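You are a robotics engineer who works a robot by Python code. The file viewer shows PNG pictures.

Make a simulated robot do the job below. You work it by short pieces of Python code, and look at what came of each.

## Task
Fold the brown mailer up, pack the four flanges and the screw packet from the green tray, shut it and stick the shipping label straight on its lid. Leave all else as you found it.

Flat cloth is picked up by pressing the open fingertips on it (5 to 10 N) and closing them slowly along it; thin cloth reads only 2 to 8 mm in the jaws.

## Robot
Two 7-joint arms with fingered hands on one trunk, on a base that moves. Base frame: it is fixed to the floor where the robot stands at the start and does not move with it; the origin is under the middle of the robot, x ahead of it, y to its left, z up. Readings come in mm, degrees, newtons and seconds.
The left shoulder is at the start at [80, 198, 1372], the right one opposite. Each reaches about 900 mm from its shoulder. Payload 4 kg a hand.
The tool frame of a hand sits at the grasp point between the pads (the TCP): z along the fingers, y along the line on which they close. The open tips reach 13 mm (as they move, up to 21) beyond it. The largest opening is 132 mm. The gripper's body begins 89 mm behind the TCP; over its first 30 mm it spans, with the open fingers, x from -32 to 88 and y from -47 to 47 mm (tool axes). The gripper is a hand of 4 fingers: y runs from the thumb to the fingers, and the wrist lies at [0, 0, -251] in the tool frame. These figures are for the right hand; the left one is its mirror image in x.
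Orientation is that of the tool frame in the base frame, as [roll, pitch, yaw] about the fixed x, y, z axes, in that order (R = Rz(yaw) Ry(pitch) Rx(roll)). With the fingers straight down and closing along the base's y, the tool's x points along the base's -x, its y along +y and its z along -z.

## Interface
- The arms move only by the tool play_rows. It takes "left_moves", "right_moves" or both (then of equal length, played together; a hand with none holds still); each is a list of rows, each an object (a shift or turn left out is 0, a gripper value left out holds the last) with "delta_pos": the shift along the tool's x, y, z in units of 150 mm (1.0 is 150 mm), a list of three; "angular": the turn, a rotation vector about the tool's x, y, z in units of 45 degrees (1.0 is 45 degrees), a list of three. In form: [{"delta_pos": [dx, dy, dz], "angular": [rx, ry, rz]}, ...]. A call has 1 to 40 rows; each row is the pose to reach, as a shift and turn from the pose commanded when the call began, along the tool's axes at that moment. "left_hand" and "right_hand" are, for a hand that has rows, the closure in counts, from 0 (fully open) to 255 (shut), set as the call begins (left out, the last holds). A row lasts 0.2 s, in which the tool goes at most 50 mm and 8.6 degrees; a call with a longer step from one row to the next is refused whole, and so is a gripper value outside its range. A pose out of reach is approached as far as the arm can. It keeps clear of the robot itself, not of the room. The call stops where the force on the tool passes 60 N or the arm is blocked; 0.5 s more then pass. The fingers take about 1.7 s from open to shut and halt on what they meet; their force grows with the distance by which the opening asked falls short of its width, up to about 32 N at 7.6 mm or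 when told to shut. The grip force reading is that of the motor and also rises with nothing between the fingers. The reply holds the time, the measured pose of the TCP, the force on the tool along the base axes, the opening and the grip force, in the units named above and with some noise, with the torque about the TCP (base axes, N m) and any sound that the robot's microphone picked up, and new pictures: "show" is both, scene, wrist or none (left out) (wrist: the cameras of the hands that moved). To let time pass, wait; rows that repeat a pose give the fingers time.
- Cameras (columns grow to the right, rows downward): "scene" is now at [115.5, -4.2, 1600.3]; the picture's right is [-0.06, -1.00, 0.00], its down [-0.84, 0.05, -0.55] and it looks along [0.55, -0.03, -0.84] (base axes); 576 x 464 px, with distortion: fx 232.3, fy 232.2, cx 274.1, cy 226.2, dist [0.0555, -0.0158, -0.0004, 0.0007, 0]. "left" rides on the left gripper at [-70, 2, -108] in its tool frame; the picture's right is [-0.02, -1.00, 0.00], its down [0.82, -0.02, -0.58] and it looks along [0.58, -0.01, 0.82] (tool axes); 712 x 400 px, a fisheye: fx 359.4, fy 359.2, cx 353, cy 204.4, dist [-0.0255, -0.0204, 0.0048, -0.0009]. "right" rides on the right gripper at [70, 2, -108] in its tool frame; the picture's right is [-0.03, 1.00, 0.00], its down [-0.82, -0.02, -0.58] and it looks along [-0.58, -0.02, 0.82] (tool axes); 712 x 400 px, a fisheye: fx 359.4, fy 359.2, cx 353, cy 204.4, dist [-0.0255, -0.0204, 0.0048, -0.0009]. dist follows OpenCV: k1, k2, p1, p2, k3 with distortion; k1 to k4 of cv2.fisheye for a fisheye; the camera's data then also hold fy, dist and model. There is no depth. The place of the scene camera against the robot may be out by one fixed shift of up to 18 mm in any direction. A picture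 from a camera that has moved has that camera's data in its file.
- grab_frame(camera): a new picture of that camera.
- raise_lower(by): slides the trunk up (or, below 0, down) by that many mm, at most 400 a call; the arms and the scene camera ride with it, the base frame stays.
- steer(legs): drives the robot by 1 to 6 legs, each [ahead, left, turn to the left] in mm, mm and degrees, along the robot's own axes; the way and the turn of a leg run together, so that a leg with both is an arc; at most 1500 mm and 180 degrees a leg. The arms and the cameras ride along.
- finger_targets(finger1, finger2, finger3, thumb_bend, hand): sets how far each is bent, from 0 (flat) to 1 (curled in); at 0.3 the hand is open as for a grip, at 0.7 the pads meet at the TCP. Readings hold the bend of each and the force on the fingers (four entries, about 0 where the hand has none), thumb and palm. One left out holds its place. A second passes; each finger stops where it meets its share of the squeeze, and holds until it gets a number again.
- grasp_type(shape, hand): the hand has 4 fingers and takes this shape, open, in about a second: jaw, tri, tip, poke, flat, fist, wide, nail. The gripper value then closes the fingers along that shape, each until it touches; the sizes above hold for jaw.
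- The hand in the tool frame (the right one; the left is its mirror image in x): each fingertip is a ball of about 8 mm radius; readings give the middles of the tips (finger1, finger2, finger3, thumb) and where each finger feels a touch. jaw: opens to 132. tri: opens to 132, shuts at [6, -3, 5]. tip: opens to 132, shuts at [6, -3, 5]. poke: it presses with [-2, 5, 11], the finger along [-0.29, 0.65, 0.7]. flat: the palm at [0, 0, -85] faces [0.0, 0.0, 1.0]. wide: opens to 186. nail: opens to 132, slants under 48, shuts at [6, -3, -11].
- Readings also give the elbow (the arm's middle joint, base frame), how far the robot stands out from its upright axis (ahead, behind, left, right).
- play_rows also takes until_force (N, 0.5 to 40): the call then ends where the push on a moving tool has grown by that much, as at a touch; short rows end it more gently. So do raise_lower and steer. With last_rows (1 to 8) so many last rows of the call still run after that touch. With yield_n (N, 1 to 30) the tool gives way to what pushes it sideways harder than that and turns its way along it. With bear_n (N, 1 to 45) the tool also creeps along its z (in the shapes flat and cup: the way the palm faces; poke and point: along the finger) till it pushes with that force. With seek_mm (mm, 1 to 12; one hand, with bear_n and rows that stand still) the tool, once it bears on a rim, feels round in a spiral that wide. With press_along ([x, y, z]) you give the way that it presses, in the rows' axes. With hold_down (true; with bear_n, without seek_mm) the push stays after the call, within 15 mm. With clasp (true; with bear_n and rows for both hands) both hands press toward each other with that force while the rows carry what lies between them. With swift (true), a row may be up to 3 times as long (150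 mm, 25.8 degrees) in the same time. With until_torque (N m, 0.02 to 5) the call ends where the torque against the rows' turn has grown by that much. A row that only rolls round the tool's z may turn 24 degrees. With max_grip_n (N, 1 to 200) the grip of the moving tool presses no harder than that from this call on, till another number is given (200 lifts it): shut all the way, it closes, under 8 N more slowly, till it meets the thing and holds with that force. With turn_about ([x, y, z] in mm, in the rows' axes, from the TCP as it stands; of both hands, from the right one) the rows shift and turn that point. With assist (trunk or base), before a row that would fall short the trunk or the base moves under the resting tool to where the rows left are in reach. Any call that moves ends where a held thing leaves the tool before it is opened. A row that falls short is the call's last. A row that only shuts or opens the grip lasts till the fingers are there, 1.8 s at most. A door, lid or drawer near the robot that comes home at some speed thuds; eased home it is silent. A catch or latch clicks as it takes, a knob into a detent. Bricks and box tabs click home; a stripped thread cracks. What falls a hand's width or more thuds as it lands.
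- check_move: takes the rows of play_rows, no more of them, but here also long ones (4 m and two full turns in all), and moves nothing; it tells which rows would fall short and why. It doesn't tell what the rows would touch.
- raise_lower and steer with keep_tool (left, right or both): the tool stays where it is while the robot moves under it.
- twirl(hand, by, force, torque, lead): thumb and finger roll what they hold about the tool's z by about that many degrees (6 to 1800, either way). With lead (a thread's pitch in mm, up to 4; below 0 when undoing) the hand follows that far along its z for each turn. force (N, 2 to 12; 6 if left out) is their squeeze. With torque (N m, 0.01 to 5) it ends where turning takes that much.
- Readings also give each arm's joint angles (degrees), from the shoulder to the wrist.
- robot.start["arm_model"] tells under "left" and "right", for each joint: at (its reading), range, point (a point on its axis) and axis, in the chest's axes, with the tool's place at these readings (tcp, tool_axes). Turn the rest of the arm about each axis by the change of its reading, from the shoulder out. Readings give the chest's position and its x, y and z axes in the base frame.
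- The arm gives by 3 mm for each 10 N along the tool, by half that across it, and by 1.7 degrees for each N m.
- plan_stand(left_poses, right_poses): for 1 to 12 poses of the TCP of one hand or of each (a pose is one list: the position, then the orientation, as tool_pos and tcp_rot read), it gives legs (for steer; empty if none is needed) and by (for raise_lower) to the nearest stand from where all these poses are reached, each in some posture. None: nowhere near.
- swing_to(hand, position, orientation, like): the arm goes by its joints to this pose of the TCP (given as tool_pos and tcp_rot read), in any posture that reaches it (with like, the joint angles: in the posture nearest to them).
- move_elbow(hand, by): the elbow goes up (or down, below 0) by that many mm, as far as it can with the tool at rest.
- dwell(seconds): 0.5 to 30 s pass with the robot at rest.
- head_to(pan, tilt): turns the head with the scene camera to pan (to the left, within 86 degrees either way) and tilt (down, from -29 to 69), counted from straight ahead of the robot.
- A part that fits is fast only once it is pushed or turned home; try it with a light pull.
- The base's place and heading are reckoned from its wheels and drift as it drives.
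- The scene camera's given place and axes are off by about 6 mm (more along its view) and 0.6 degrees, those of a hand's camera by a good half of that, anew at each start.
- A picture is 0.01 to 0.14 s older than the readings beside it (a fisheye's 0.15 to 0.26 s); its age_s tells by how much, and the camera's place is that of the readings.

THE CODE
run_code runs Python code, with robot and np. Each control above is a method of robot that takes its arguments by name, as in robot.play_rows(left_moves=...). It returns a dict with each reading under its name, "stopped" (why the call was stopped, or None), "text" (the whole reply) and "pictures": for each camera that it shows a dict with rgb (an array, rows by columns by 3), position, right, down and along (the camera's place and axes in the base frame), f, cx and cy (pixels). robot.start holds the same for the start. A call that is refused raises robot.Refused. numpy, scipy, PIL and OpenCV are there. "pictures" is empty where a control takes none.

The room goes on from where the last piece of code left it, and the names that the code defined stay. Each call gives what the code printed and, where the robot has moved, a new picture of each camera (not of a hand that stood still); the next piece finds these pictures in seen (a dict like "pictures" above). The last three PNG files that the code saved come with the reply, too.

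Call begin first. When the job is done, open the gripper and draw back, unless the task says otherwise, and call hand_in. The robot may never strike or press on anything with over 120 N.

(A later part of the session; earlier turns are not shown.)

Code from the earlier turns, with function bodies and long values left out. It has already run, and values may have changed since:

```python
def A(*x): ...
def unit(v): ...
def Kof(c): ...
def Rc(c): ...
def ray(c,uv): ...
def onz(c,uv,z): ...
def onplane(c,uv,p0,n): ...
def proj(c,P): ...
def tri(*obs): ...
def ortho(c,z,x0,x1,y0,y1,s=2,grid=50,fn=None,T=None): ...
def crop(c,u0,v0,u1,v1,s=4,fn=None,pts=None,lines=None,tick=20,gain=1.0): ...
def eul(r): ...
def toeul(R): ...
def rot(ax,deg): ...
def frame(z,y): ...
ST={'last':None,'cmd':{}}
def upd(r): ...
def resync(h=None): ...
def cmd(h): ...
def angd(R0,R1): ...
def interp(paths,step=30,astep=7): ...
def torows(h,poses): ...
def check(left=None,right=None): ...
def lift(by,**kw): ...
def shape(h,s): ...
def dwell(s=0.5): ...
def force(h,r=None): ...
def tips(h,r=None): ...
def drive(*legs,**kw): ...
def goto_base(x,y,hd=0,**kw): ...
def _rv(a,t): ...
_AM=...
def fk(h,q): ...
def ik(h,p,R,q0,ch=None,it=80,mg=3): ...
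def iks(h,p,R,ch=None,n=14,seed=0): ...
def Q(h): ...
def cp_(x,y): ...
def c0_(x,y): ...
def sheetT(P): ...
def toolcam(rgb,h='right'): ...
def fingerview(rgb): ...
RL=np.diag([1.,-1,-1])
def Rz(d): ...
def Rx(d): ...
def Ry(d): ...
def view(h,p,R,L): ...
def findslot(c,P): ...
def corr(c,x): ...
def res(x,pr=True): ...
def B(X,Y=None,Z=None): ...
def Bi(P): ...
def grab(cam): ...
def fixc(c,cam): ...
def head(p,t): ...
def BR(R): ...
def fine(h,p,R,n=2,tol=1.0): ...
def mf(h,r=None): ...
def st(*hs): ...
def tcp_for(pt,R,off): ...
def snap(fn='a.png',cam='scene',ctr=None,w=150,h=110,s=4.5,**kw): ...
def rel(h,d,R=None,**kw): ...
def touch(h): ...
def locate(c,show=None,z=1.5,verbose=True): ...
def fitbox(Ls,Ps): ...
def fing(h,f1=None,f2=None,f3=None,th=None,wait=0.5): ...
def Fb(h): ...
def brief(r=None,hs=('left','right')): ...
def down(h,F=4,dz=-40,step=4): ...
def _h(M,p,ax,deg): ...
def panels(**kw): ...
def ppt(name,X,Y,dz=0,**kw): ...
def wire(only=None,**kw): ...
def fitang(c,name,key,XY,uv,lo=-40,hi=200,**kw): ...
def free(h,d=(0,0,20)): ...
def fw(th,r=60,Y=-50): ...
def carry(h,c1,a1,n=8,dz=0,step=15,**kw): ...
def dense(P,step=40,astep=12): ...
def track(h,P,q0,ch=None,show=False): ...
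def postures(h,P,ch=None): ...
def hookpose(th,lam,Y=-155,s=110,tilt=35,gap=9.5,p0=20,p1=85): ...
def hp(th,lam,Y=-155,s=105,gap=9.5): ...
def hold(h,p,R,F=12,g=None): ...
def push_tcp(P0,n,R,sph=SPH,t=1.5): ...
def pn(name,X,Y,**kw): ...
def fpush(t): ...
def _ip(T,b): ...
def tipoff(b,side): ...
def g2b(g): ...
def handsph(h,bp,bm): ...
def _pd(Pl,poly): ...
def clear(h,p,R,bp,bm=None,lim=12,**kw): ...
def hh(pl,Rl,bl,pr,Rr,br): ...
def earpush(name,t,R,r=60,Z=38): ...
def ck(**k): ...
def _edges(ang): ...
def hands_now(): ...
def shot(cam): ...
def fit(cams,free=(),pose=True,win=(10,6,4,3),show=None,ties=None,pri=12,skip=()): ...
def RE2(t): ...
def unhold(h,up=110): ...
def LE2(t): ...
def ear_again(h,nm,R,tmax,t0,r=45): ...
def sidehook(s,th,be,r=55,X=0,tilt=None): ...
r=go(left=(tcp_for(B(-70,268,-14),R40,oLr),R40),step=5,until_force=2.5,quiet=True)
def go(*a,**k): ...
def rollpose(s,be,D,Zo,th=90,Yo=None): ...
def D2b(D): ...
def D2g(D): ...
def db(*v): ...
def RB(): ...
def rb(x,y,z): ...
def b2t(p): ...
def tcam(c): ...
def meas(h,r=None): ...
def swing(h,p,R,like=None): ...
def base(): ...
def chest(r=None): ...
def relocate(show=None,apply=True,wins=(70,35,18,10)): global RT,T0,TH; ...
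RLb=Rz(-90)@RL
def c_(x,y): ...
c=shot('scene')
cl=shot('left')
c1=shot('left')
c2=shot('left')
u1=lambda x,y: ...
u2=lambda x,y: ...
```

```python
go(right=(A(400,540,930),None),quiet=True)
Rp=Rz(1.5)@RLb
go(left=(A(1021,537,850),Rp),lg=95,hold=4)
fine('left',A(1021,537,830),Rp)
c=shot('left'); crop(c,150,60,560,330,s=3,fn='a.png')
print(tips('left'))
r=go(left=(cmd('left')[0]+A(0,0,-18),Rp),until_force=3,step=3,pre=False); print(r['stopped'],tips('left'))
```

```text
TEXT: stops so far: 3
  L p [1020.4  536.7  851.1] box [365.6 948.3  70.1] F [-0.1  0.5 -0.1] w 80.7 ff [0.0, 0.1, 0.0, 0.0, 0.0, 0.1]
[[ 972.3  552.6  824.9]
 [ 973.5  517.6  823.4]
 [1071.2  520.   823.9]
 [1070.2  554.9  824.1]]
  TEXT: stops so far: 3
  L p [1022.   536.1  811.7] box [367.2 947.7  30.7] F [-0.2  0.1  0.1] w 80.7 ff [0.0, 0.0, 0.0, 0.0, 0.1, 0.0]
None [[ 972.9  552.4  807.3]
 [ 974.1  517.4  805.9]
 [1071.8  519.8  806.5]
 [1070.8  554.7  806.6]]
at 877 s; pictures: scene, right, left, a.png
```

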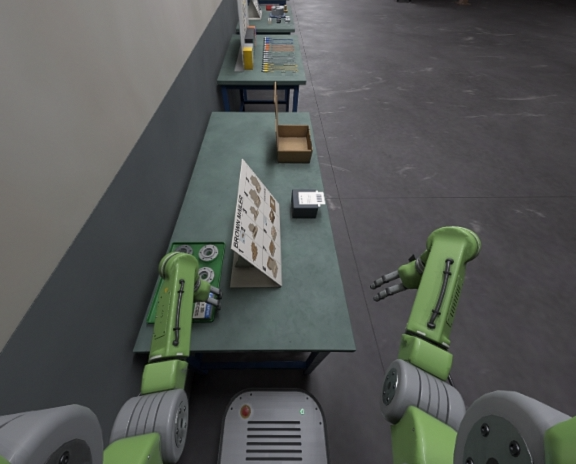

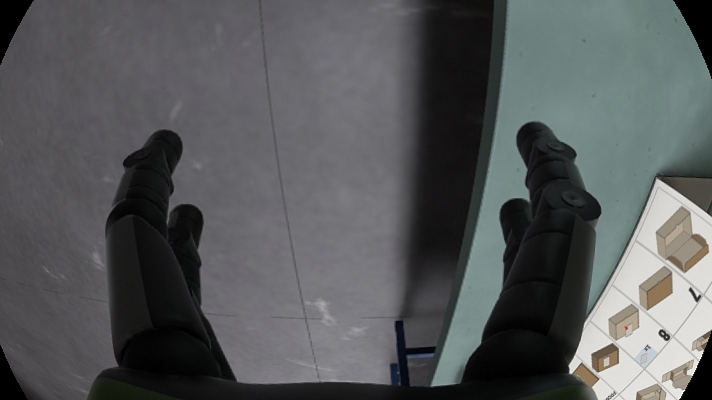

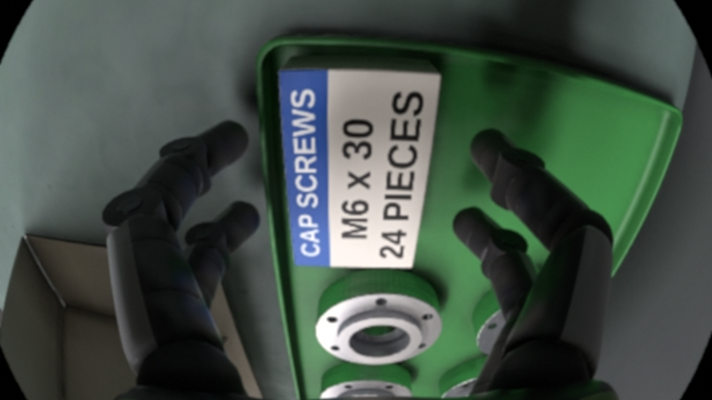

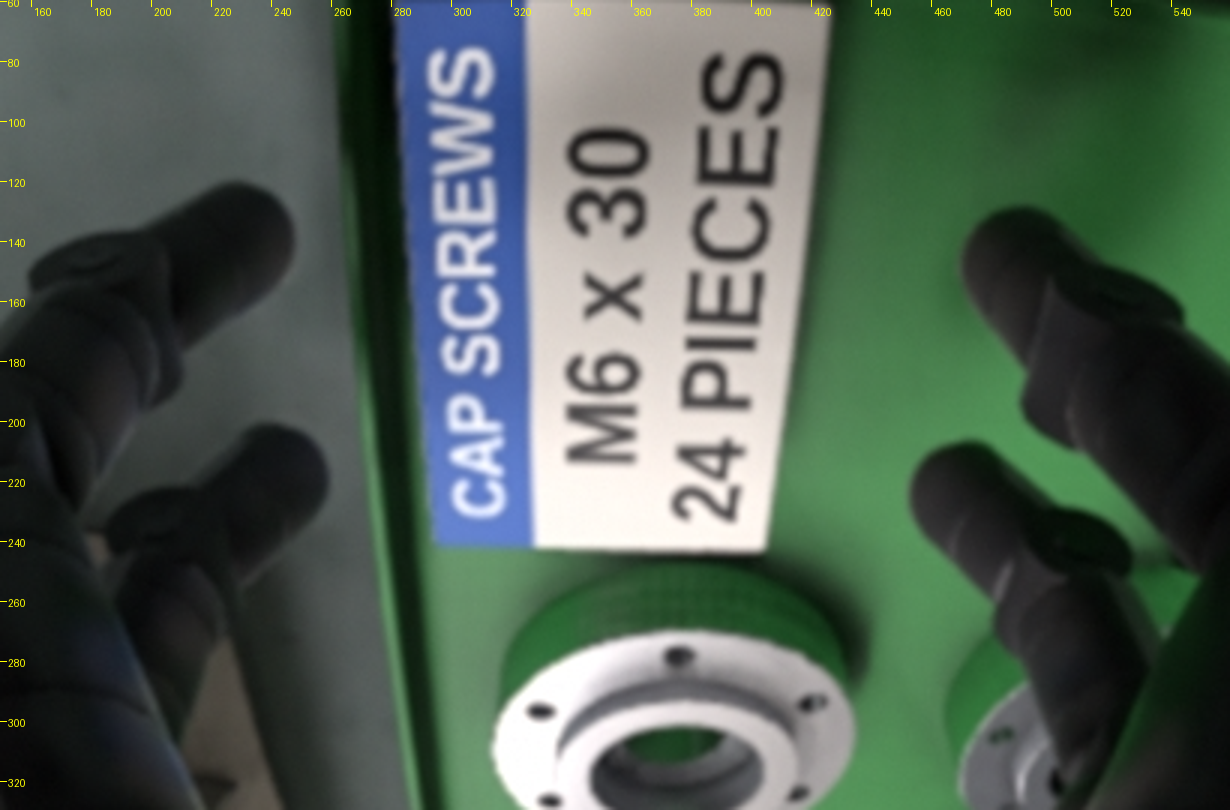

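```python
p=cmd('left')[0]
r=go(left=(p+A(38,0,0.5),Rp),until_force=3,step=4,pre=False); print(r['stopped'],tips('left'))
c=shot('left'); ortho(c,809.5,960,1140,440,620,s=5,grid=20,fn='c.png')
```

```text
TEXT: stops so far: 3
  L p [1058.8  538.3  812.8] box [404.  949.9  31.8] F [-0.7 -0.1 -0.9] w 81.5 ff [0.3, 0.3, 0.0, 0.0, 0.0, 0.0]
None [[1008.4  555.5  807.4]
 [1008.6  518.7  808.4]
 [1108.5  521.8  807.5]
 [1107.7  556.7  807.7]]
at 879 s; pictures: scene, left, c.png
```

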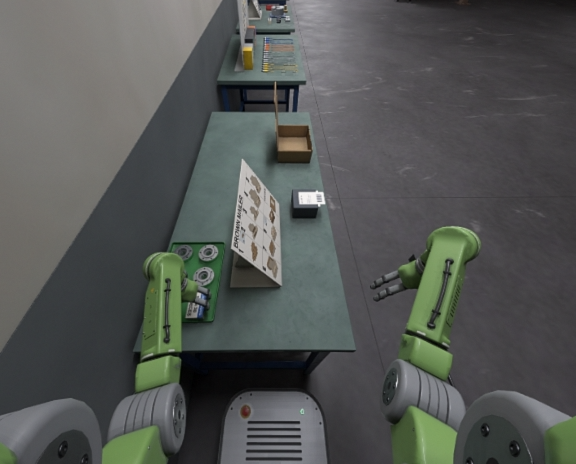

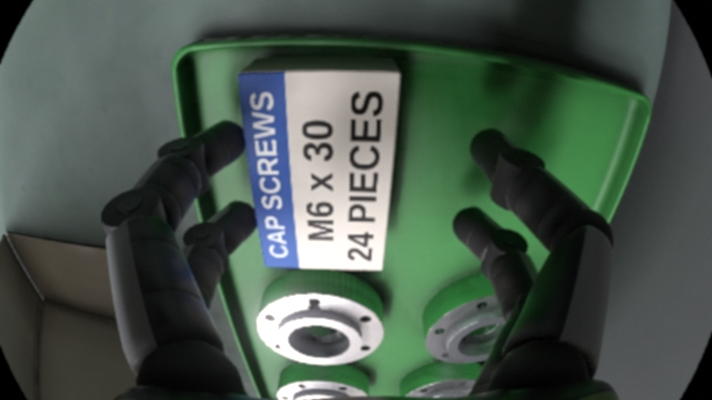

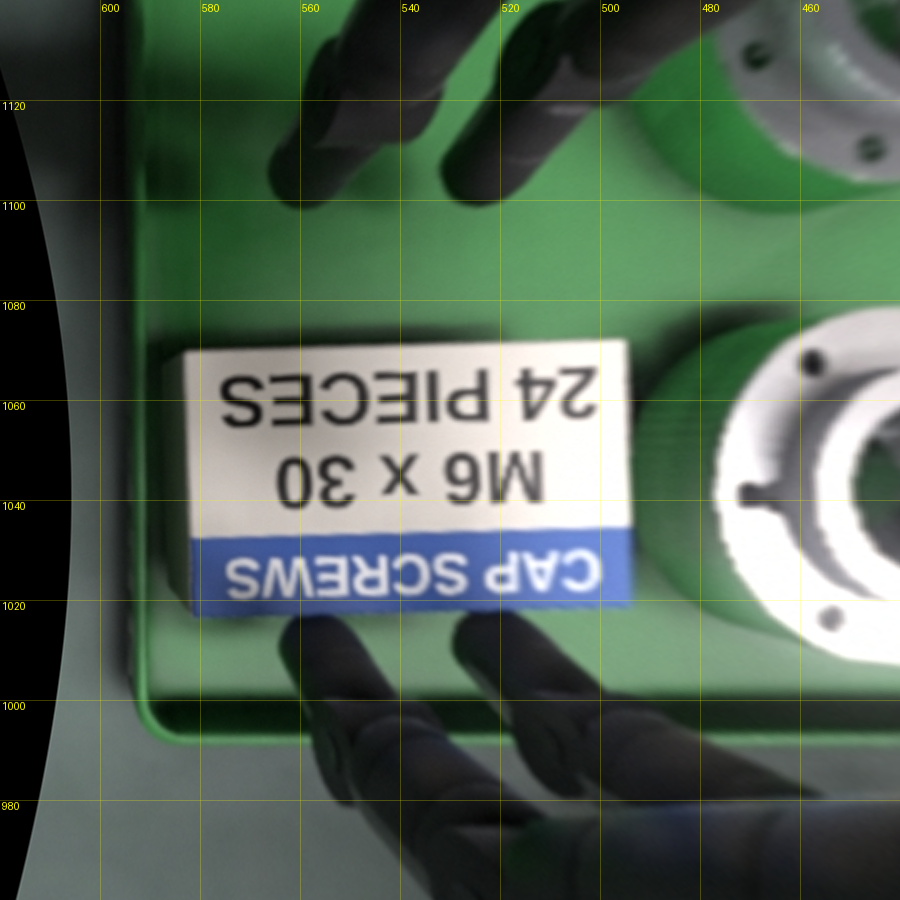

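```python
go(left=(A(1046,538,812),Rp),lg=115,hold=3,step=5,pre=False)
r=go(left=(A(1045,538,803),Rp),until_force=3,step=3,pre=False)
go(left=(None,None),lg=255,hold=8,max_grip_n=15,pre=False)
r=go(left=(A(1045,538,880),Rp),step=12,hold=3,resume=False)
print(r['left_grip_width'],r['left_finger_force'],r['left_fingertips'])
```

```text
TEXT: stops so far: 3
  L p [1045.7  539.3  812.6] box [390.9 950.9  31.6] F [ 0.  -0.  -0.1] w 72.2 ff [0.1, 0.0, 0.1, 0.0, 0.1, 0.0]
  TEXT: stops so far: 3
  L p [1044.6  539.1  802.2] box [389.8 950.7  21.2] F [ 0.7 -0.4 -0.8] w 72.2 ff [0.0, 0.1, 0.1, 0.0, 0.0, 0.1]
  TEXT: stops so far: 3
  L p [1044.6  539.1  802.3] box [389.8 950.7  21.3] F [0. 0. 0.] w 50.1 ff [13.1, 12.8, 12.6, 0.1, 13.3, 0.1]
  TEXT: stops so far: 3
  L p [1044.7  538.7  878.5] box [390.  950.3  97.5] F [-0.1  0.2 -2. ] w 50.1 ff [13.1, 12.9, 12.6, 0.0, 13.3, 0.0]
50.1 15.0 [[-18.3, 32.9, 4.9], [17.4, 33.4, 5.0], [18.0, -31.3, 4.4], [-19.0, -31.7, 5.4]]
at 887 s; pictures: scene, left
```

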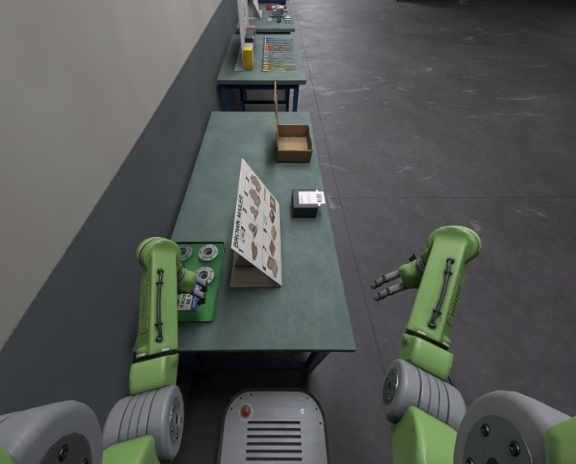

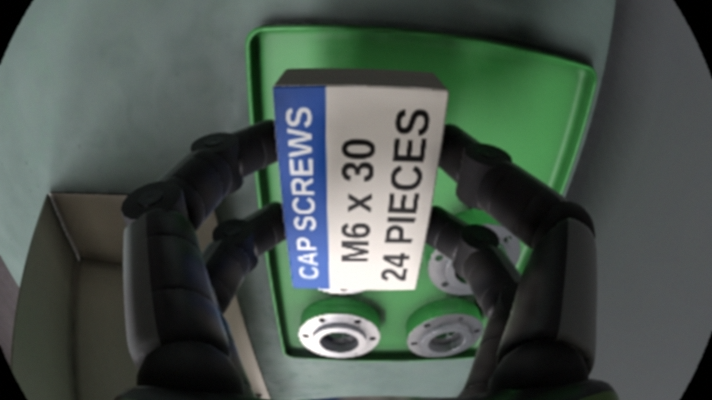

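```python
P=[(A(1000,585,870),RLb),(A(790,585,870),RL),(A(790,585,815),RL)]
go(left=P,step=25,resume=False,hold=2)
print(Q('left'))
r=go(left=(A(790,585,790),RL),until_force=3,step=3,pre=False,resume=False); print(r['stopped'])
```

```text
TEXT: stops so far: 3
  L p [790.8 584.2 817.1] box [136.1 995.7  36.1] F [-0.3 -0.1 -2.2] w 49.7 ff [12.5, 13.5, 12.8, 0.0, 13.2, 0.0]
[ -32.   -32.2   69.6   51.8   34.4 -108.1   66.5]
  TEXT: stops so far: 3 | stopped in row 8 (left hand): the force on the tool changed by as much as was asked
  L p [789.7 585.7 799.3] box [134.9 997.3  18.3] F [-0.1  0.3 -1.1] w 49.7 ff [13.0, 13.6, 13.0, 0.1, 13.6, 0.0]
stopped in row 8 (left hand): the force on the tool changed by as much as was asked; the commanded pose now lies on the row's line, as far along as the tool got
at 894 s; pictures: scene, left
```

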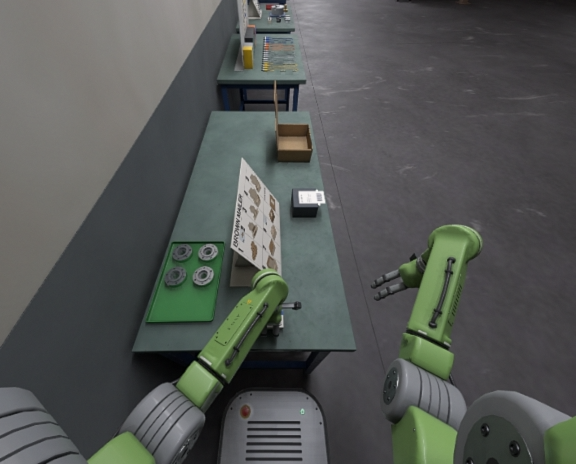

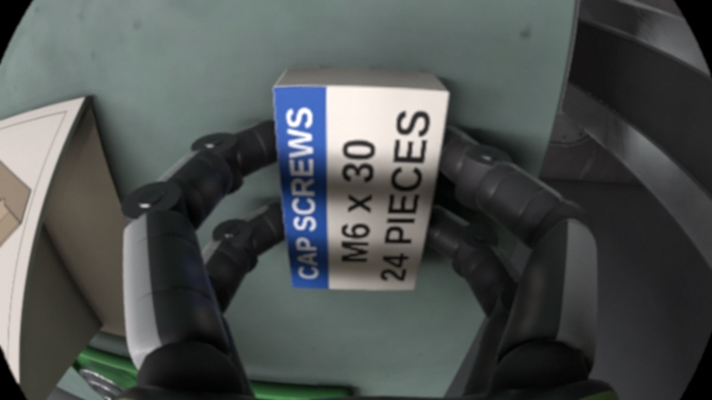

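```python
def release(h,g,up=70,R=None):
    resync(h); go(**{h:(None,None),h[0]+'g':g},hold=4,pre=False,quiet=True)
    p,R0=cmd(h); go(**{h:(p+A(0,0,up),R0)},step=15,quiet=True,pre=False)
release('left',100)
go(left=[(A(1000,585,875),RL),(A(1041,540,870),RL),(A(1041,432,850),RL)],hold=2)
fine('left',A(1041,432,835),RL)
c=shot('left'); ortho(c,804,960,1220,260,520,s=3.5,grid=20,fn='c.png'); print(tips('left'),Q('left'),ST['last']['stands out'])
```

```text
TEXT: stops so far: 4 | stopped in row 10 (left hand): the arm was blocked (arm near the robot's body)
  L p [1005.2  577.5  874. ] box [350.4 989.1  93. ] F [0.2 0.3 0. ] w 79.1 ff [0.0, 0.0, 0.0, 0.0, 0.0, 0.0]
Traceback (most recent call last):
  File "code104", line 5, in <module>
    go(left=[(A(1000,585,875),RL),(A(1041,540,870),RL),(A(1041,432,850),RL)],hold=2)
    ~~^^^^^^^^^^^^^^^^^^^^^^^^^^^^^^^^^^^^^^^^^^^^^^^^^^^^^^^^^^^^^^^^^^^^^^^^^^^^^^
  File "code70", line 5, in go
    if r['stopped'] and 'as much as was asked' not in r['stopped'] and 'held thing left' not in r['stopped']: raise RuntimeError(r['stopped'])
                                                                                                              ^^^^^^^^^^^^^^^^^^^^^^^^^^^^^^^^
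RuntimeError: stopped in row 10 (left hand): the arm was blocked (arm near the robot's body); the commanded pose is now the measured one
at 900 s; pictures: scene, left
```

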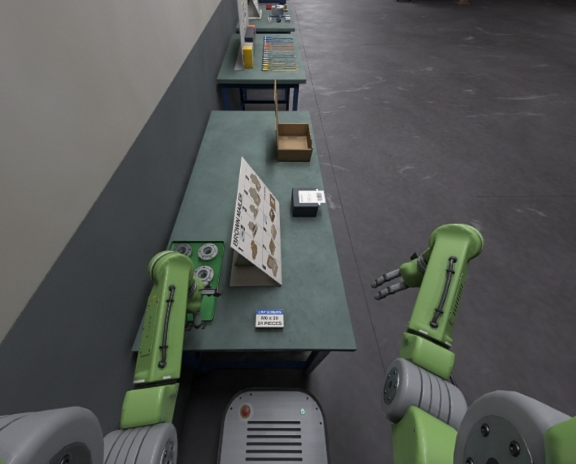

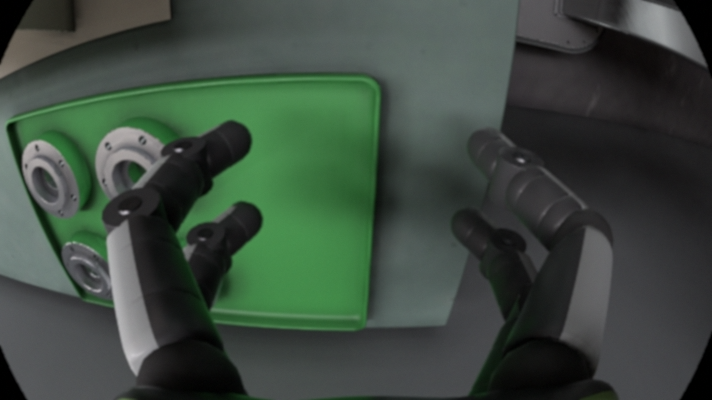

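```python
print(Q('left'),b2t(ST['last']['left_elbow']),ST['last']['stands out'],chest()[0], _AM['left']['rg'].T)
go(left=[(A(1041,530,860),RL),(A(1041,432,850),RL)],hold=2,step=20)
fine('left',A(1041,432,835),RL)
c=shot('left'); ortho(c,804,960,1220,260,520,s=3.5,grid=20,fn='c.png'); print(tips('left'),Q('left'),ST['last']['stands out'],b2t(ST['last']['left_elbow']))
```

```text
[   6.2  -47.2   78.1   66.8   41.7 -120.8   35.1] [ 971.5  884.2 1120.7] [475.0, 275.0, 290.0, 460.0] [ 774.5  957.2 1358. ] [[-107.  -66.  -26.    2. -164. -164. -172.]
 [ 107.  124.   95.  147.  164.  164.  172.]]
  TEXT: stops so far: 4
  L p [1043.3  432.2  849.2] box [388.6 843.8  68.2] F [ 0.1 -0.4 -0.4] w 79.1 ff [0.0, 0.0, 0.0, 0.1, 0.0, 0.0]
[[1023.3  382.   829. ]
 [1059.7  381.8  828.7]
 [1059.6  477.6  829.2]
 [1021.7  477.4  828.4]] [   8.4   -3.7   57.2   36.9   35.4 -110.    27.5] [601.0, 275.0, 323.0, 460.0] [ 996.2  736.5 1123.6]
at 904 s; pictures: scene, left, c.png
```

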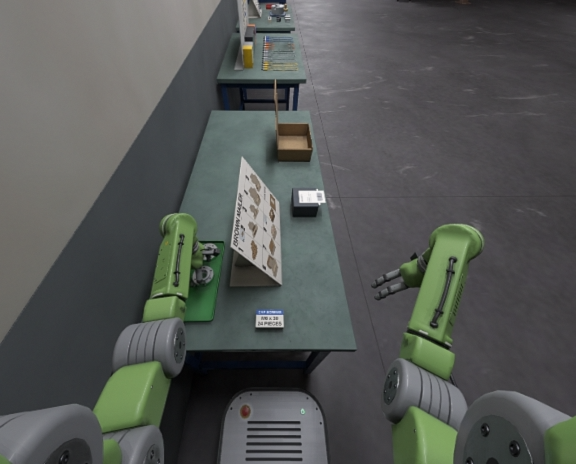

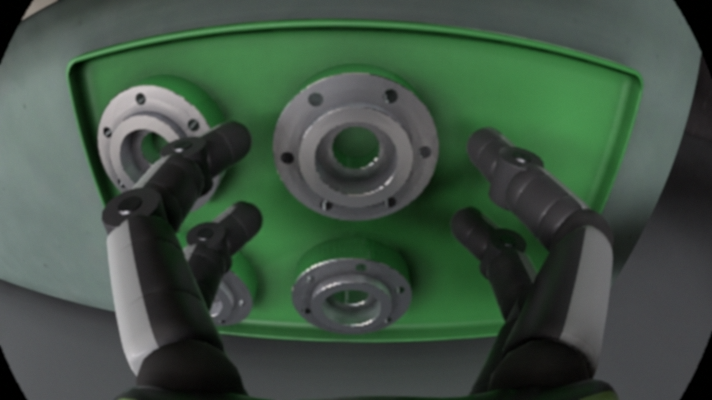

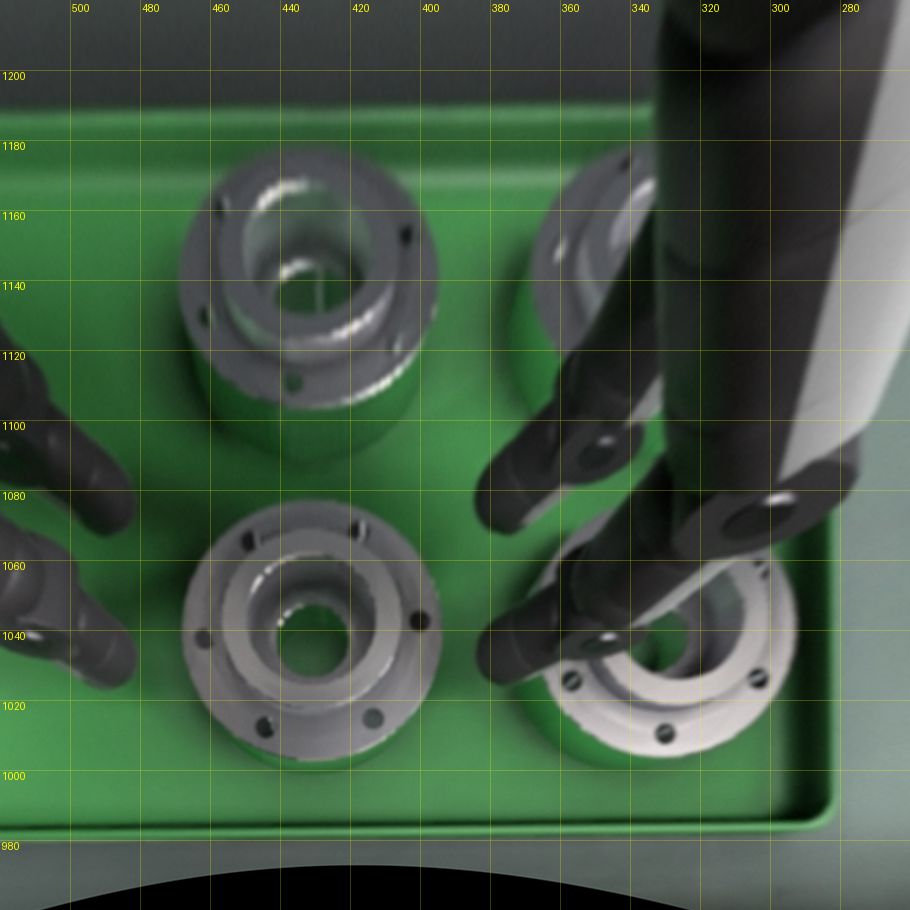

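```python
def pick(h,x,y,z,R,F=25,up=70):
    fine(h,A(x,y,z+22),R)
    p=cmd(h)[0]; e=A(x,y,z+22)-meas(h)[0]
    r=go(**{h:(p+A(0,0,-22),R)},until_force=4,step=4,pre=False,quiet=True)
    print(' at',meas(h)[0],r['stopped'])
    if r['stopped']: raise RuntimeError('touched early')
    r=go(**{h:(None,None),h[0]+'g':255},hold=8,max_grip_n=F,pre=False)
    r=go(**{h:(cmd(h)[0]+A(0,0,up),R)},step=10,hold=3,resume=False,pre=False)
    if r['stopped']: raise RuntimeError(r['stopped'])
pick('left',1040,431,801,RL)
r=upd(robot.move_elbow(hand='left',by=25)); print(Q('left'),b2t(r['left_elbow']),r['stands out'])
```

```text
at [1038.4  431.1  802.5] None
  TEXT: stops so far: 4
  L p [1038.5  431.4  802.1] box [383.7 843.   21.1] F [-0.1  0.1  0. ] w 59.3 ff [23.3, 24.2, 22.4, 0.1, 23.1, 0.0]
  TEXT: stops so far: 4
  L p [1038.   430.7  870.5] box [383.3 842.3  89.5] F [-0.2  0.1 -1.6] w 59.3 ff [23.4, 24.4, 22.5, 0.0, 23.0, 0.0]
[   8.1   -7.    67.5   31.2   36.1 -111.4   28. ] [ 994.1  737.8 1150.8] [597.0, 275.0, 320.0, 460.0]
at 913 s; pictures: scene, left
```

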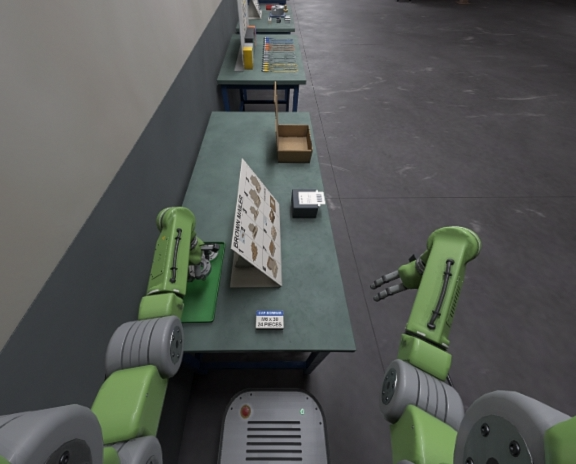

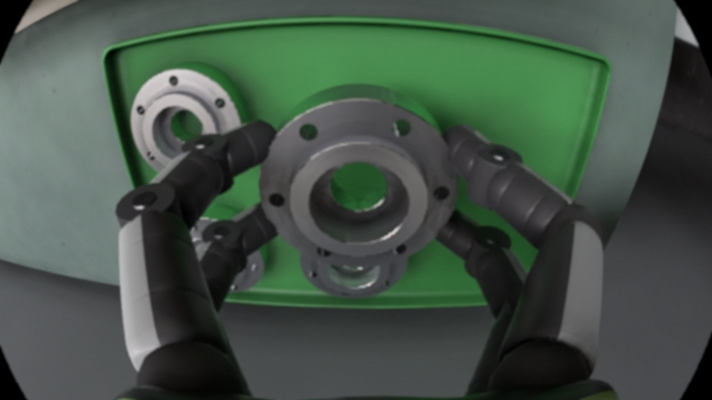

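```python
def setdown(h,x,y,z,R,g,up=70):
    go(**{h:(A(x,y,z+14),R)},step=15,resume=False,quiet=True,hold=1)
    r=go(**{h:(A(x,y,z-8),R)},until_force=3,step=2.5,pre=False,resume=False,quiet=True); print(' down',meas(h)[0],mf(h),bool(r['stopped']))
    if not r['stopped']: raise RuntimeError('no contact')
    release(h,g,up)
def stage(x,y,R=RL):
    go(left=[(A(1030,540,865),R),(A(960,562,865),R),(A(700,562,865),R),(A(x,y,850),R)],step=18,resume=False,quiet=True)
    setdown('left',x,y,798.5,R,100,60)
stage(600,490); print(Q('left'),b2t(ST['last']['left_elbow']))
```

```text
down [599.6 489.2 798.5] [ 0.2 -1.6 -0.8] True
[ -44.1   23.2   42.8   19.7   31.8 -103.    76.2] [ 813.3  709.5 1169.4]
at 927 s; pictures: scene, left
```

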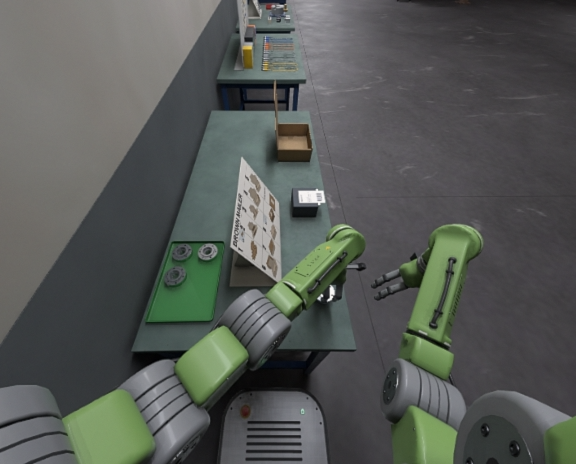

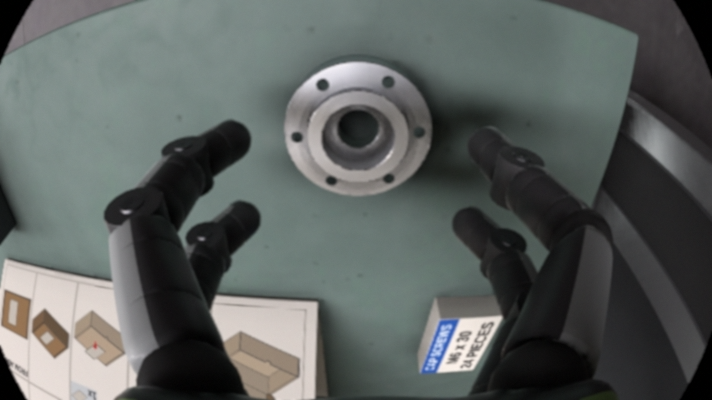

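```python
R5=Ry(-5)@RL
def back(x,y,R):
    go(left=[(A(700,562,865),R),(A(960,562,865),R),(A(1030,540,860),R),(A(x-25,y+20,850),R),(A(x,y,838),R)],step=20,quiet=True,lg=100,hold=2)
    print(ST['last']['stands out'],Q('left'))
back(1141,432,R5)
c=shot('left'); ortho(c,804,1000,1220,280,500,s=3.5,grid=20,fn='c.png')
```

```text
[597.0, 275.0, 399.0, 460.0] [  18.4    0.7   55.8   32.2   28.9 -105.2   15.2]
at 935 s; pictures: scene, left, c.png
```

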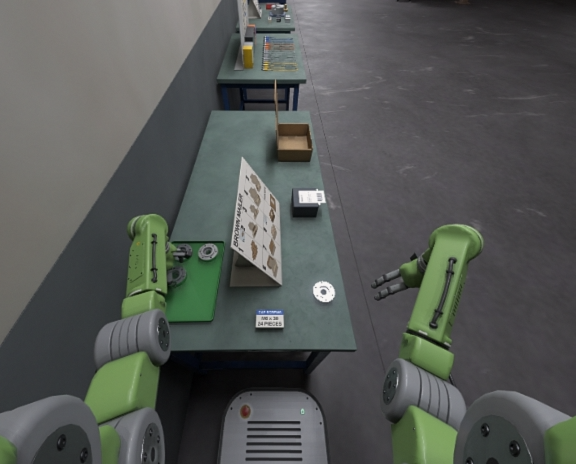

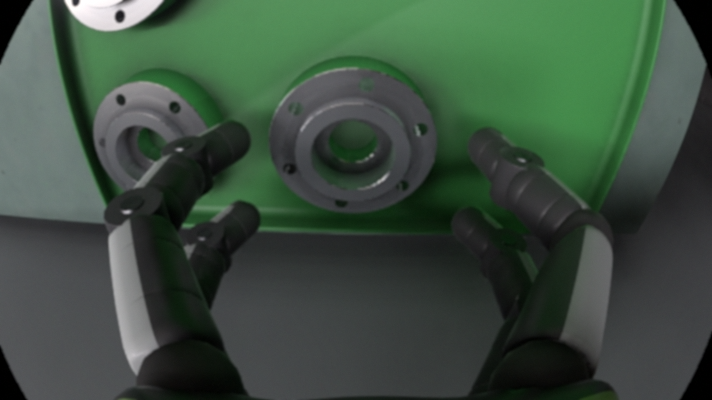

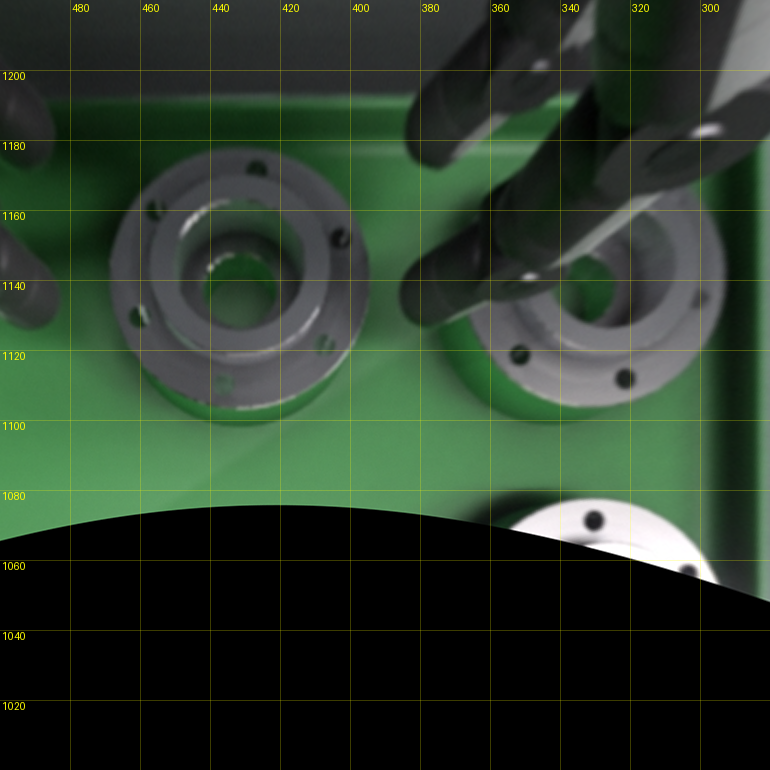

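```python
pick('left',1140.5,431.5,801,R5,F=16,up=60)
go(left=(A(1060,480,865),R5),step=18,resume=False,quiet=True)
stage(600,600,R5)
print(ck(left=[(A(1030,540,860),R5),(A(1141,329,830),R5),(A(1141,329,800),R5)]))
```

```text
at [1139.7  433.7  803.5] None
  TEXT: stops so far: 4
  L p [1139.6  433.2  803.5] box [484.8 844.8  22.5] F [ 0.  -0.1 -0.2] w 58.9 ff [14.2, 12.7, 14.3, 0.0, 11.7, 0.1]
  TEXT: stops so far: 4
  L p [1140.   430.6  862.7] box [485.2 842.2  81.7] F [-0.1 -0.1 -1.6] w 58.8 ff [14.4, 12.8, 14.6, 0.1, 11.7, 0.0]
 down [599.7 602.6 799.1] [-0.   0.9  0.3] True
['every row is in reach']
True
at 958 s; pictures: scene, left
```

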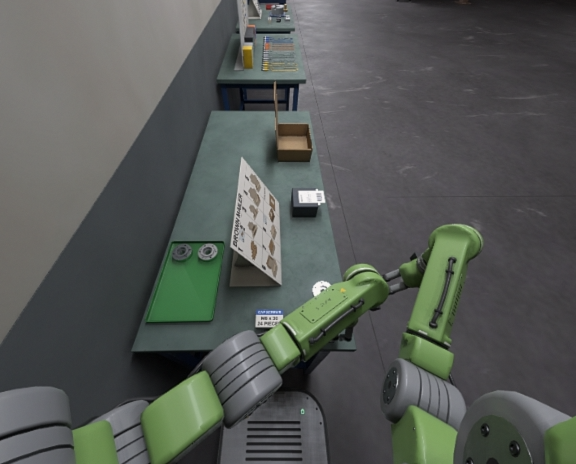

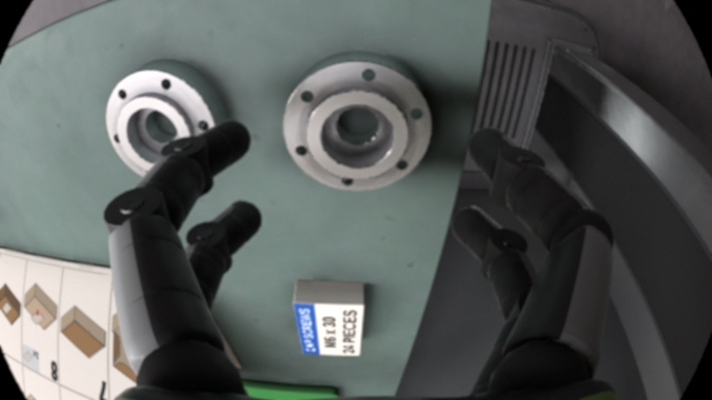

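```python
back(1041,331,RL)
c=shot('left'); ortho(c,804,960,1200,240,460,s=3.5,grid=20,fn='c.png'); print(tips('left'),b2t(ST['last']['left_elbow']))
```

```text
TEXT: stops so far: 5 | stopped in row 24 (left hand): the arm was blocked (arm near the robot's body)
  L p [1009.8  547.6  861.4] box [355.  959.2  80.4] F [-0.7 -0.7  0.1] w 81.1 ff [0.0, 0.1, 0.0, 0.0, 0.1, 0.1]
Traceback (most recent call last):
  File "code110", line 1, in <module>
    back(1041,331,RL)
    ~~~~^^^^^^^^^^^^^
  File "code108", line 3, in back
    go(left=[(A(700,562,865),R),(A(960,562,865),R),(A(1030,540,860),R),(A(x-25,y+20,850),R),(A(x,y,838),R)],step=20,quiet=True,lg=100,hold=2)
    ~~^^^^^^^^^^^^^^^^^^^^^^^^^^^^^^^^^^^^^^^^^^^^^^^^^^^^^^^^^^^^^^^^^^^^^^^^^^^^^^^^^^^^^^^^^^^^^^^^^^^^^^^^^^^^^^^^^^^^^^^^^^^^^^^^^^^^^^^
  File "code70", line 5, in go
    if r['stopped'] and 'as much as was asked' not in r['stopped'] and 'held thing left' not in r['stopped']: raise RuntimeError(r['stopped'])
                                                                                                              ^^^^^^^^^^^^^^^^^^^^^^^^^^^^^^^^
RuntimeError: stopped in row 24 (left hand): the arm was blocked (arm near the robot's body); the commanded pose is now the measured one
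at 963 s; pictures: scene, left
```

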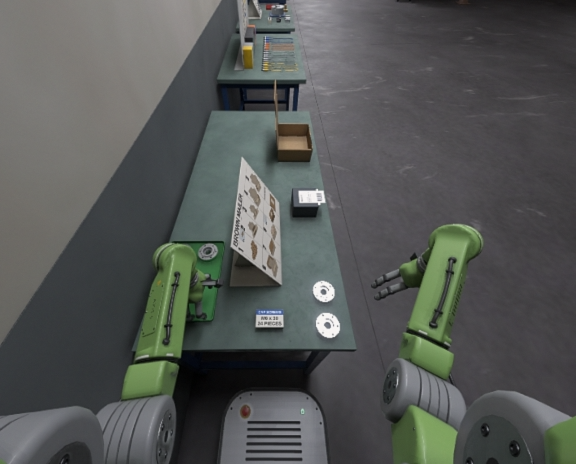

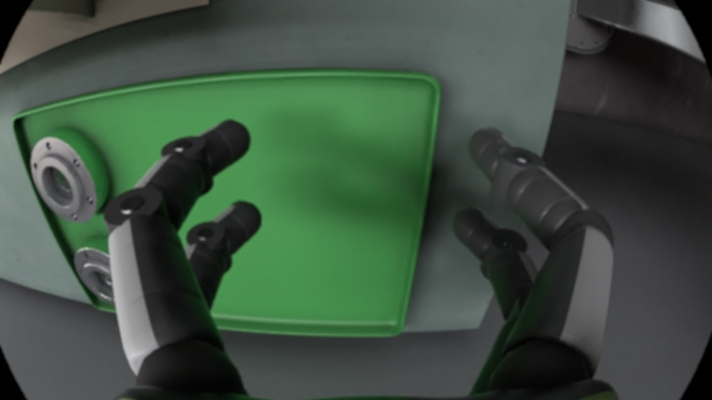

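```python
print(Q('left'),b2t(ST['last']['left_elbow']))
go(left=[(A(1030,500,850),RL),(A(1041,331,838),RL)],step=20,quiet=True,hold=2)
c=shot('left'); ortho(c,804,960,1200,240,460,s=3.5,grid=20,fn='c.png'); print(tips('left'),b2t(ST['last']['left_elbow']),Q('left'))
```

```text
[   6.4  -43.8   87.9   46.9   36.2 -110.9   29.3] [ 976.2  849.8 1143.5]
[[1018.7  281.8  832.8]
 [1056.1  283.2  832.4]
 [1055.4  378.9  834.3]
 [1018.8  378.9  834.1]] [1006.   625.3 1185.2] [  6.8  32.1  34.7  12.2  28.6 -94.3  21.2]
at 966 s; pictures: scene, left, c.png
```

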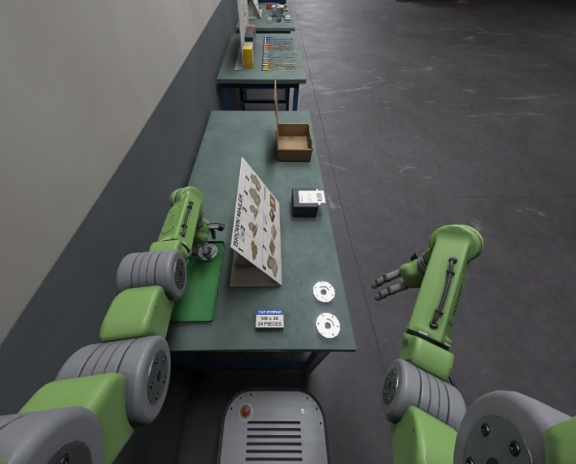

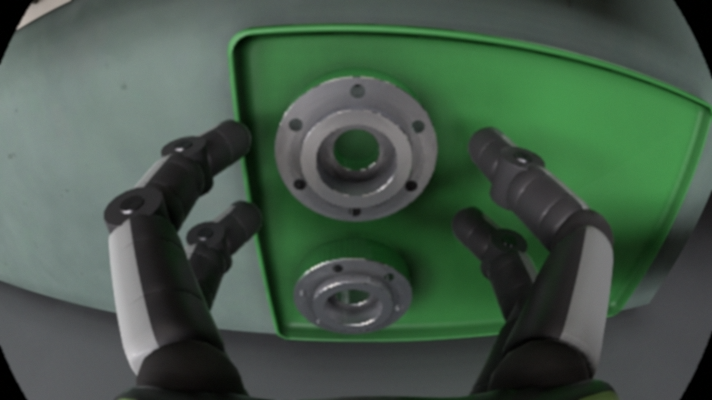

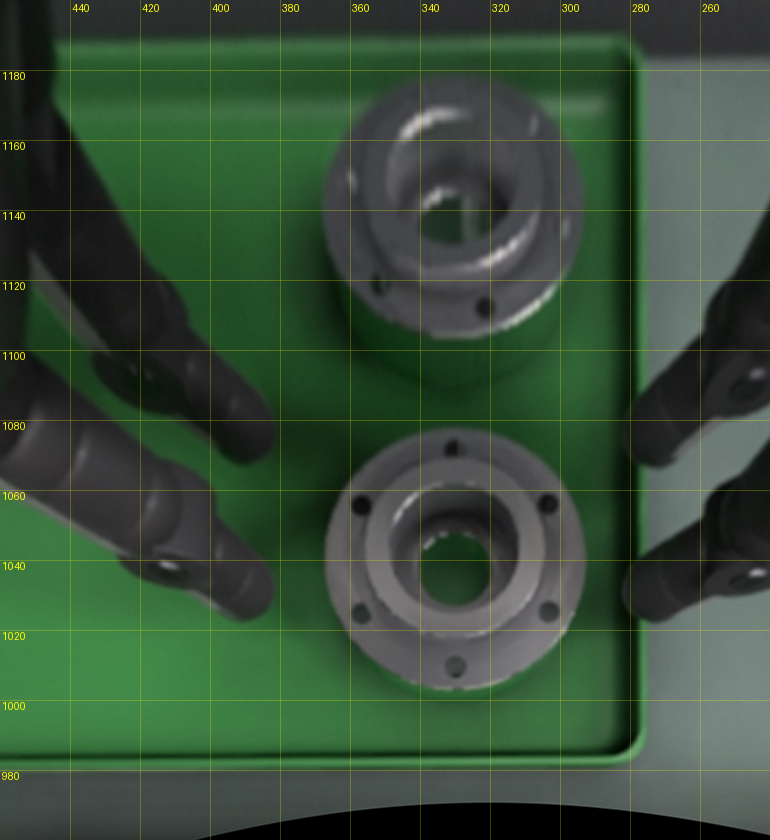

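```python
def slide(x,y,R,dy=45):
    fine('left',A(x,y+2.5,826),R)
    p=cmd('left')[0]; r=go(left=(p+A(0,0,-17.5),R),until_force=3,step=3,pre=False,quiet=True); print(meas('left')[0],r['stopped'])
    if r['stopped']: raise RuntimeError('early')
    p=cmd('left')[0]; r=go(left=(p+A(0,dy,0),R),until_force=4,step=5,pre=False,quiet=True); print(meas('left')[0],mf('left'),r['stopped'])
    return meas('left')[0]
p=slide(1040.5,330,RL)
def gripat(h,x,y,z,R,F=16,up=60):
    go(**{h:(A(x,y,meas(h)[0][2]),R)},step=5,pre=False,quiet=True,hold=2)
    r=go(**{h:(A(x,y,z),R)},until_force=4,step=3,pre=False,quiet=True); print(' at',meas(h)[0],r['stopped'])
    if r['stopped']: raise RuntimeError('touched early')
    r=go(**{h:(None,None),h[0]+'g':255},hold=8,max_grip_n=F,pre=False)
    r=go(**{h:(cmd(h)[0]+A(0,0,up),R)},step=10,hold=3,resume=False,pre=False)
    if r['stopped']: raise RuntimeError(r['stopped'])
gripat('left',p[0],p[1]-6.5,801,RL)
```

```text
[1042.9  334.3  807.7] None
[1042.2  379.3  808.7] [-0.5 -0.6  0. ] None
 at [1043.7  373.7  801. ] None
  TEXT: stops so far: 5
  L p [1043.6  373.9  800.5] box [388.9 785.5  19.5] F [ 0.  -0.2  0. ] w 60.1 ff [13.5, 14.2, 13.3, 0.1, 13.7, 0.0]
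  TEXT: stops so far: 5
  L p [1043.3  372.8  859.8] box [388.5 784.4  78.8] F [-0.4  0.2 -1.6] w 60.1 ff [13.7, 14.3, 13.4, 0.1, 13.7, 0.1]
at 979 s; pictures: scene, left
```

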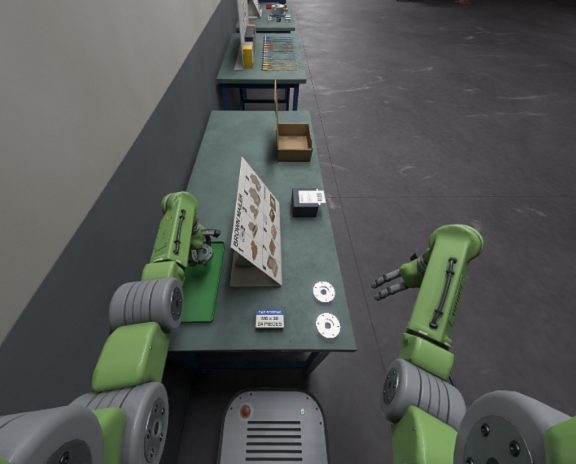

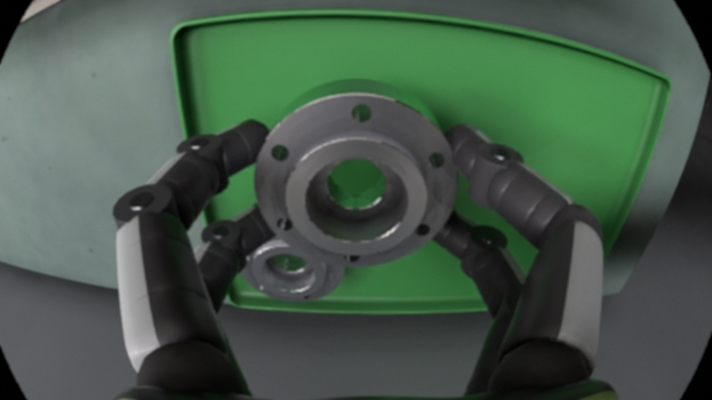

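```python
stage(690,490,RL)
go(left=[(A(700,562,865),R5),(A(930,562,865),R5)],step=20,quiet=True,hold=1)
go(left=[(A(975,556,860),R5),(A(1015,525,855),R5),(A(1035,480,850),R5)],step=10,quiet=True)
go(left=[(A(1116,351,850),R5),(A(1141,332,838),R5)],step=20,quiet=True,hold=2)
print(ST['last']['stands out'],Q('left'))
c=shot('left'); ortho(c,804,1000,1220,240,460,s=3.5,grid=20,fn='c.png')
```

```text
TEXT: stops so far: 6 | stopped in row 11 (left hand): the arm was blocked (arm near the robot's body)
  L p [1033.9  519.7  865. ] box [379.1 931.3  84. ] F [ 0.1 -0.  -2. ] w 59.9 ff [14.1, 15.4, 14.3, 0.0, 15.3, 0.0]
Traceback (most recent call last):
  File "code113", line 1, in <module>
    stage(690,490,RL)
    ~~~~~^^^^^^^^^^^^
  File "code107", line 7, in stage
    go(left=[(A(1030,540,865),R),(A(960,562,865),R),(A(700,562,865),R),(A(x,y,850),R)],step=18,resume=False,quiet=True)
    ~~^^^^^^^^^^^^^^^^^^^^^^^^^^^^^^^^^^^^^^^^^^^^^^^^^^^^^^^^^^^^^^^^^^^^^^^^^^^^^^^^^^^^^^^^^^^^^^^^^^^^^^^^^^^^^^^^^
  File "code70", line 5, in go
    if r['stopped'] and 'as much as was asked' not in r['stopped'] and 'held thing left' not in r['stopped']: raise RuntimeError(r['stopped'])
                                                                                                              ^^^^^^^^^^^^^^^^^^^^^^^^^^^^^^^^
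RuntimeError: stopped in row 11 (left hand): the arm was blocked (arm near the robot's body); the commanded pose is now the measured one
at 982 s; pictures: scene, left
```

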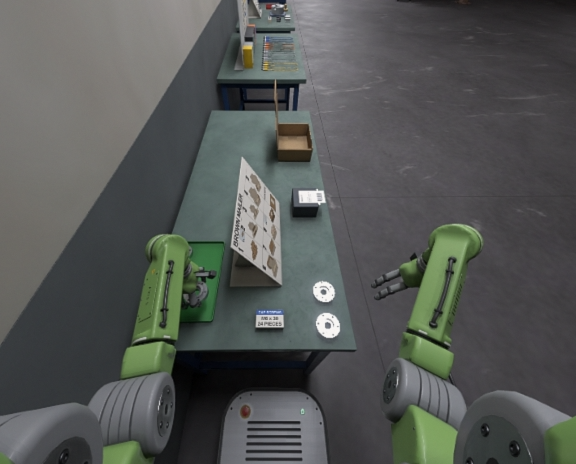

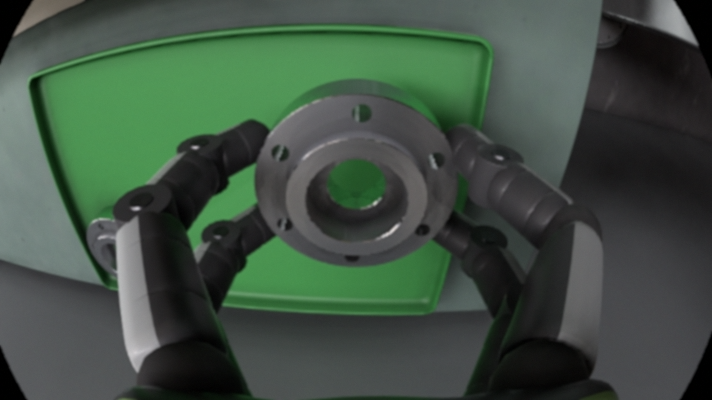

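```python
print(Q('left'),b2t(ST['last']['left_elbow']),chest()[0])
drive([-60,0,0],keep_tool='left'); brief()
print(Q('left'),b2t(ST['last']['left_elbow']))
```

```text
[   9.4  -36.9   88.9   38.3   35.1 -109.3   25.9] [ 982.2  823.8 1150.8] [ 775.6  955.  1361.3]
base [ 776.8 1015.3  -90. ] None
  TEXT: stops so far: 6
  L p [1033.5  519.3  865.5] box [378.7 930.9  84.5] F [ 0.2  0.2 -1.4] w 59.9 ff [14.2, 15.3, 14.3, 0.0, 15.3, 0.0]
  R p [400.3 601.1 930.1] box [-254.5 1012.6  149.1] F [ 0.8 -0.5  0.4] w 131.9 ff [0.0, 0.0, 0.0, 0.1, 0.0, 0.0]
[   8.1  -18.1   80.1   27.9   34.7 -108.6   26.9] [ 991.9  826.1 1153.4]
at 984 s; pictures: scene, right
```

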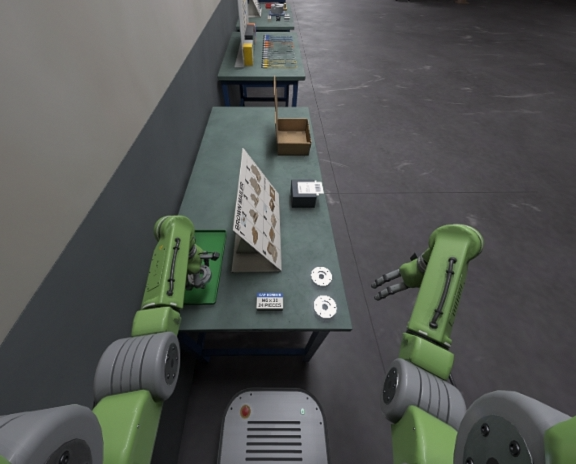

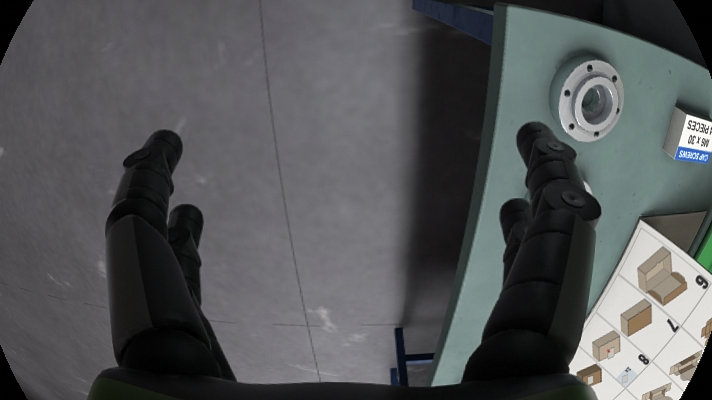

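```python
stage(690,490,RL)
go(left=[(A(700,562,865),R5),(A(930,562,865),R5)],step=20,quiet=True,hold=1)
go(left=[(A(975,556,860),R5),(A(1015,525,855),R5),(A(1060,470,850),R5)],step=15,quiet=True)
print(Q('left'))
print(ck(left=[(A(1116,351,850),R5),(A(1141,332,838),R5),(A(1141,332,805),R5)]))
```

```text
down [689.8 488.7 795.9] [ 1.3 -0.2 -0.8] True
[   8.1   -0.3   65.6   21.9   28.  -104.4   25.1]
['left hand would fall short: row 1, 2, 3 (row 1: the arm is stretched; short by 4.0 mm and 0.0 degrees; the last pose is in reach with the trunk moved by -150.0 mm; with assist the robot looks for a place from which the rows are in reach)']
False
at 1004 s; pictures: scene, left
```

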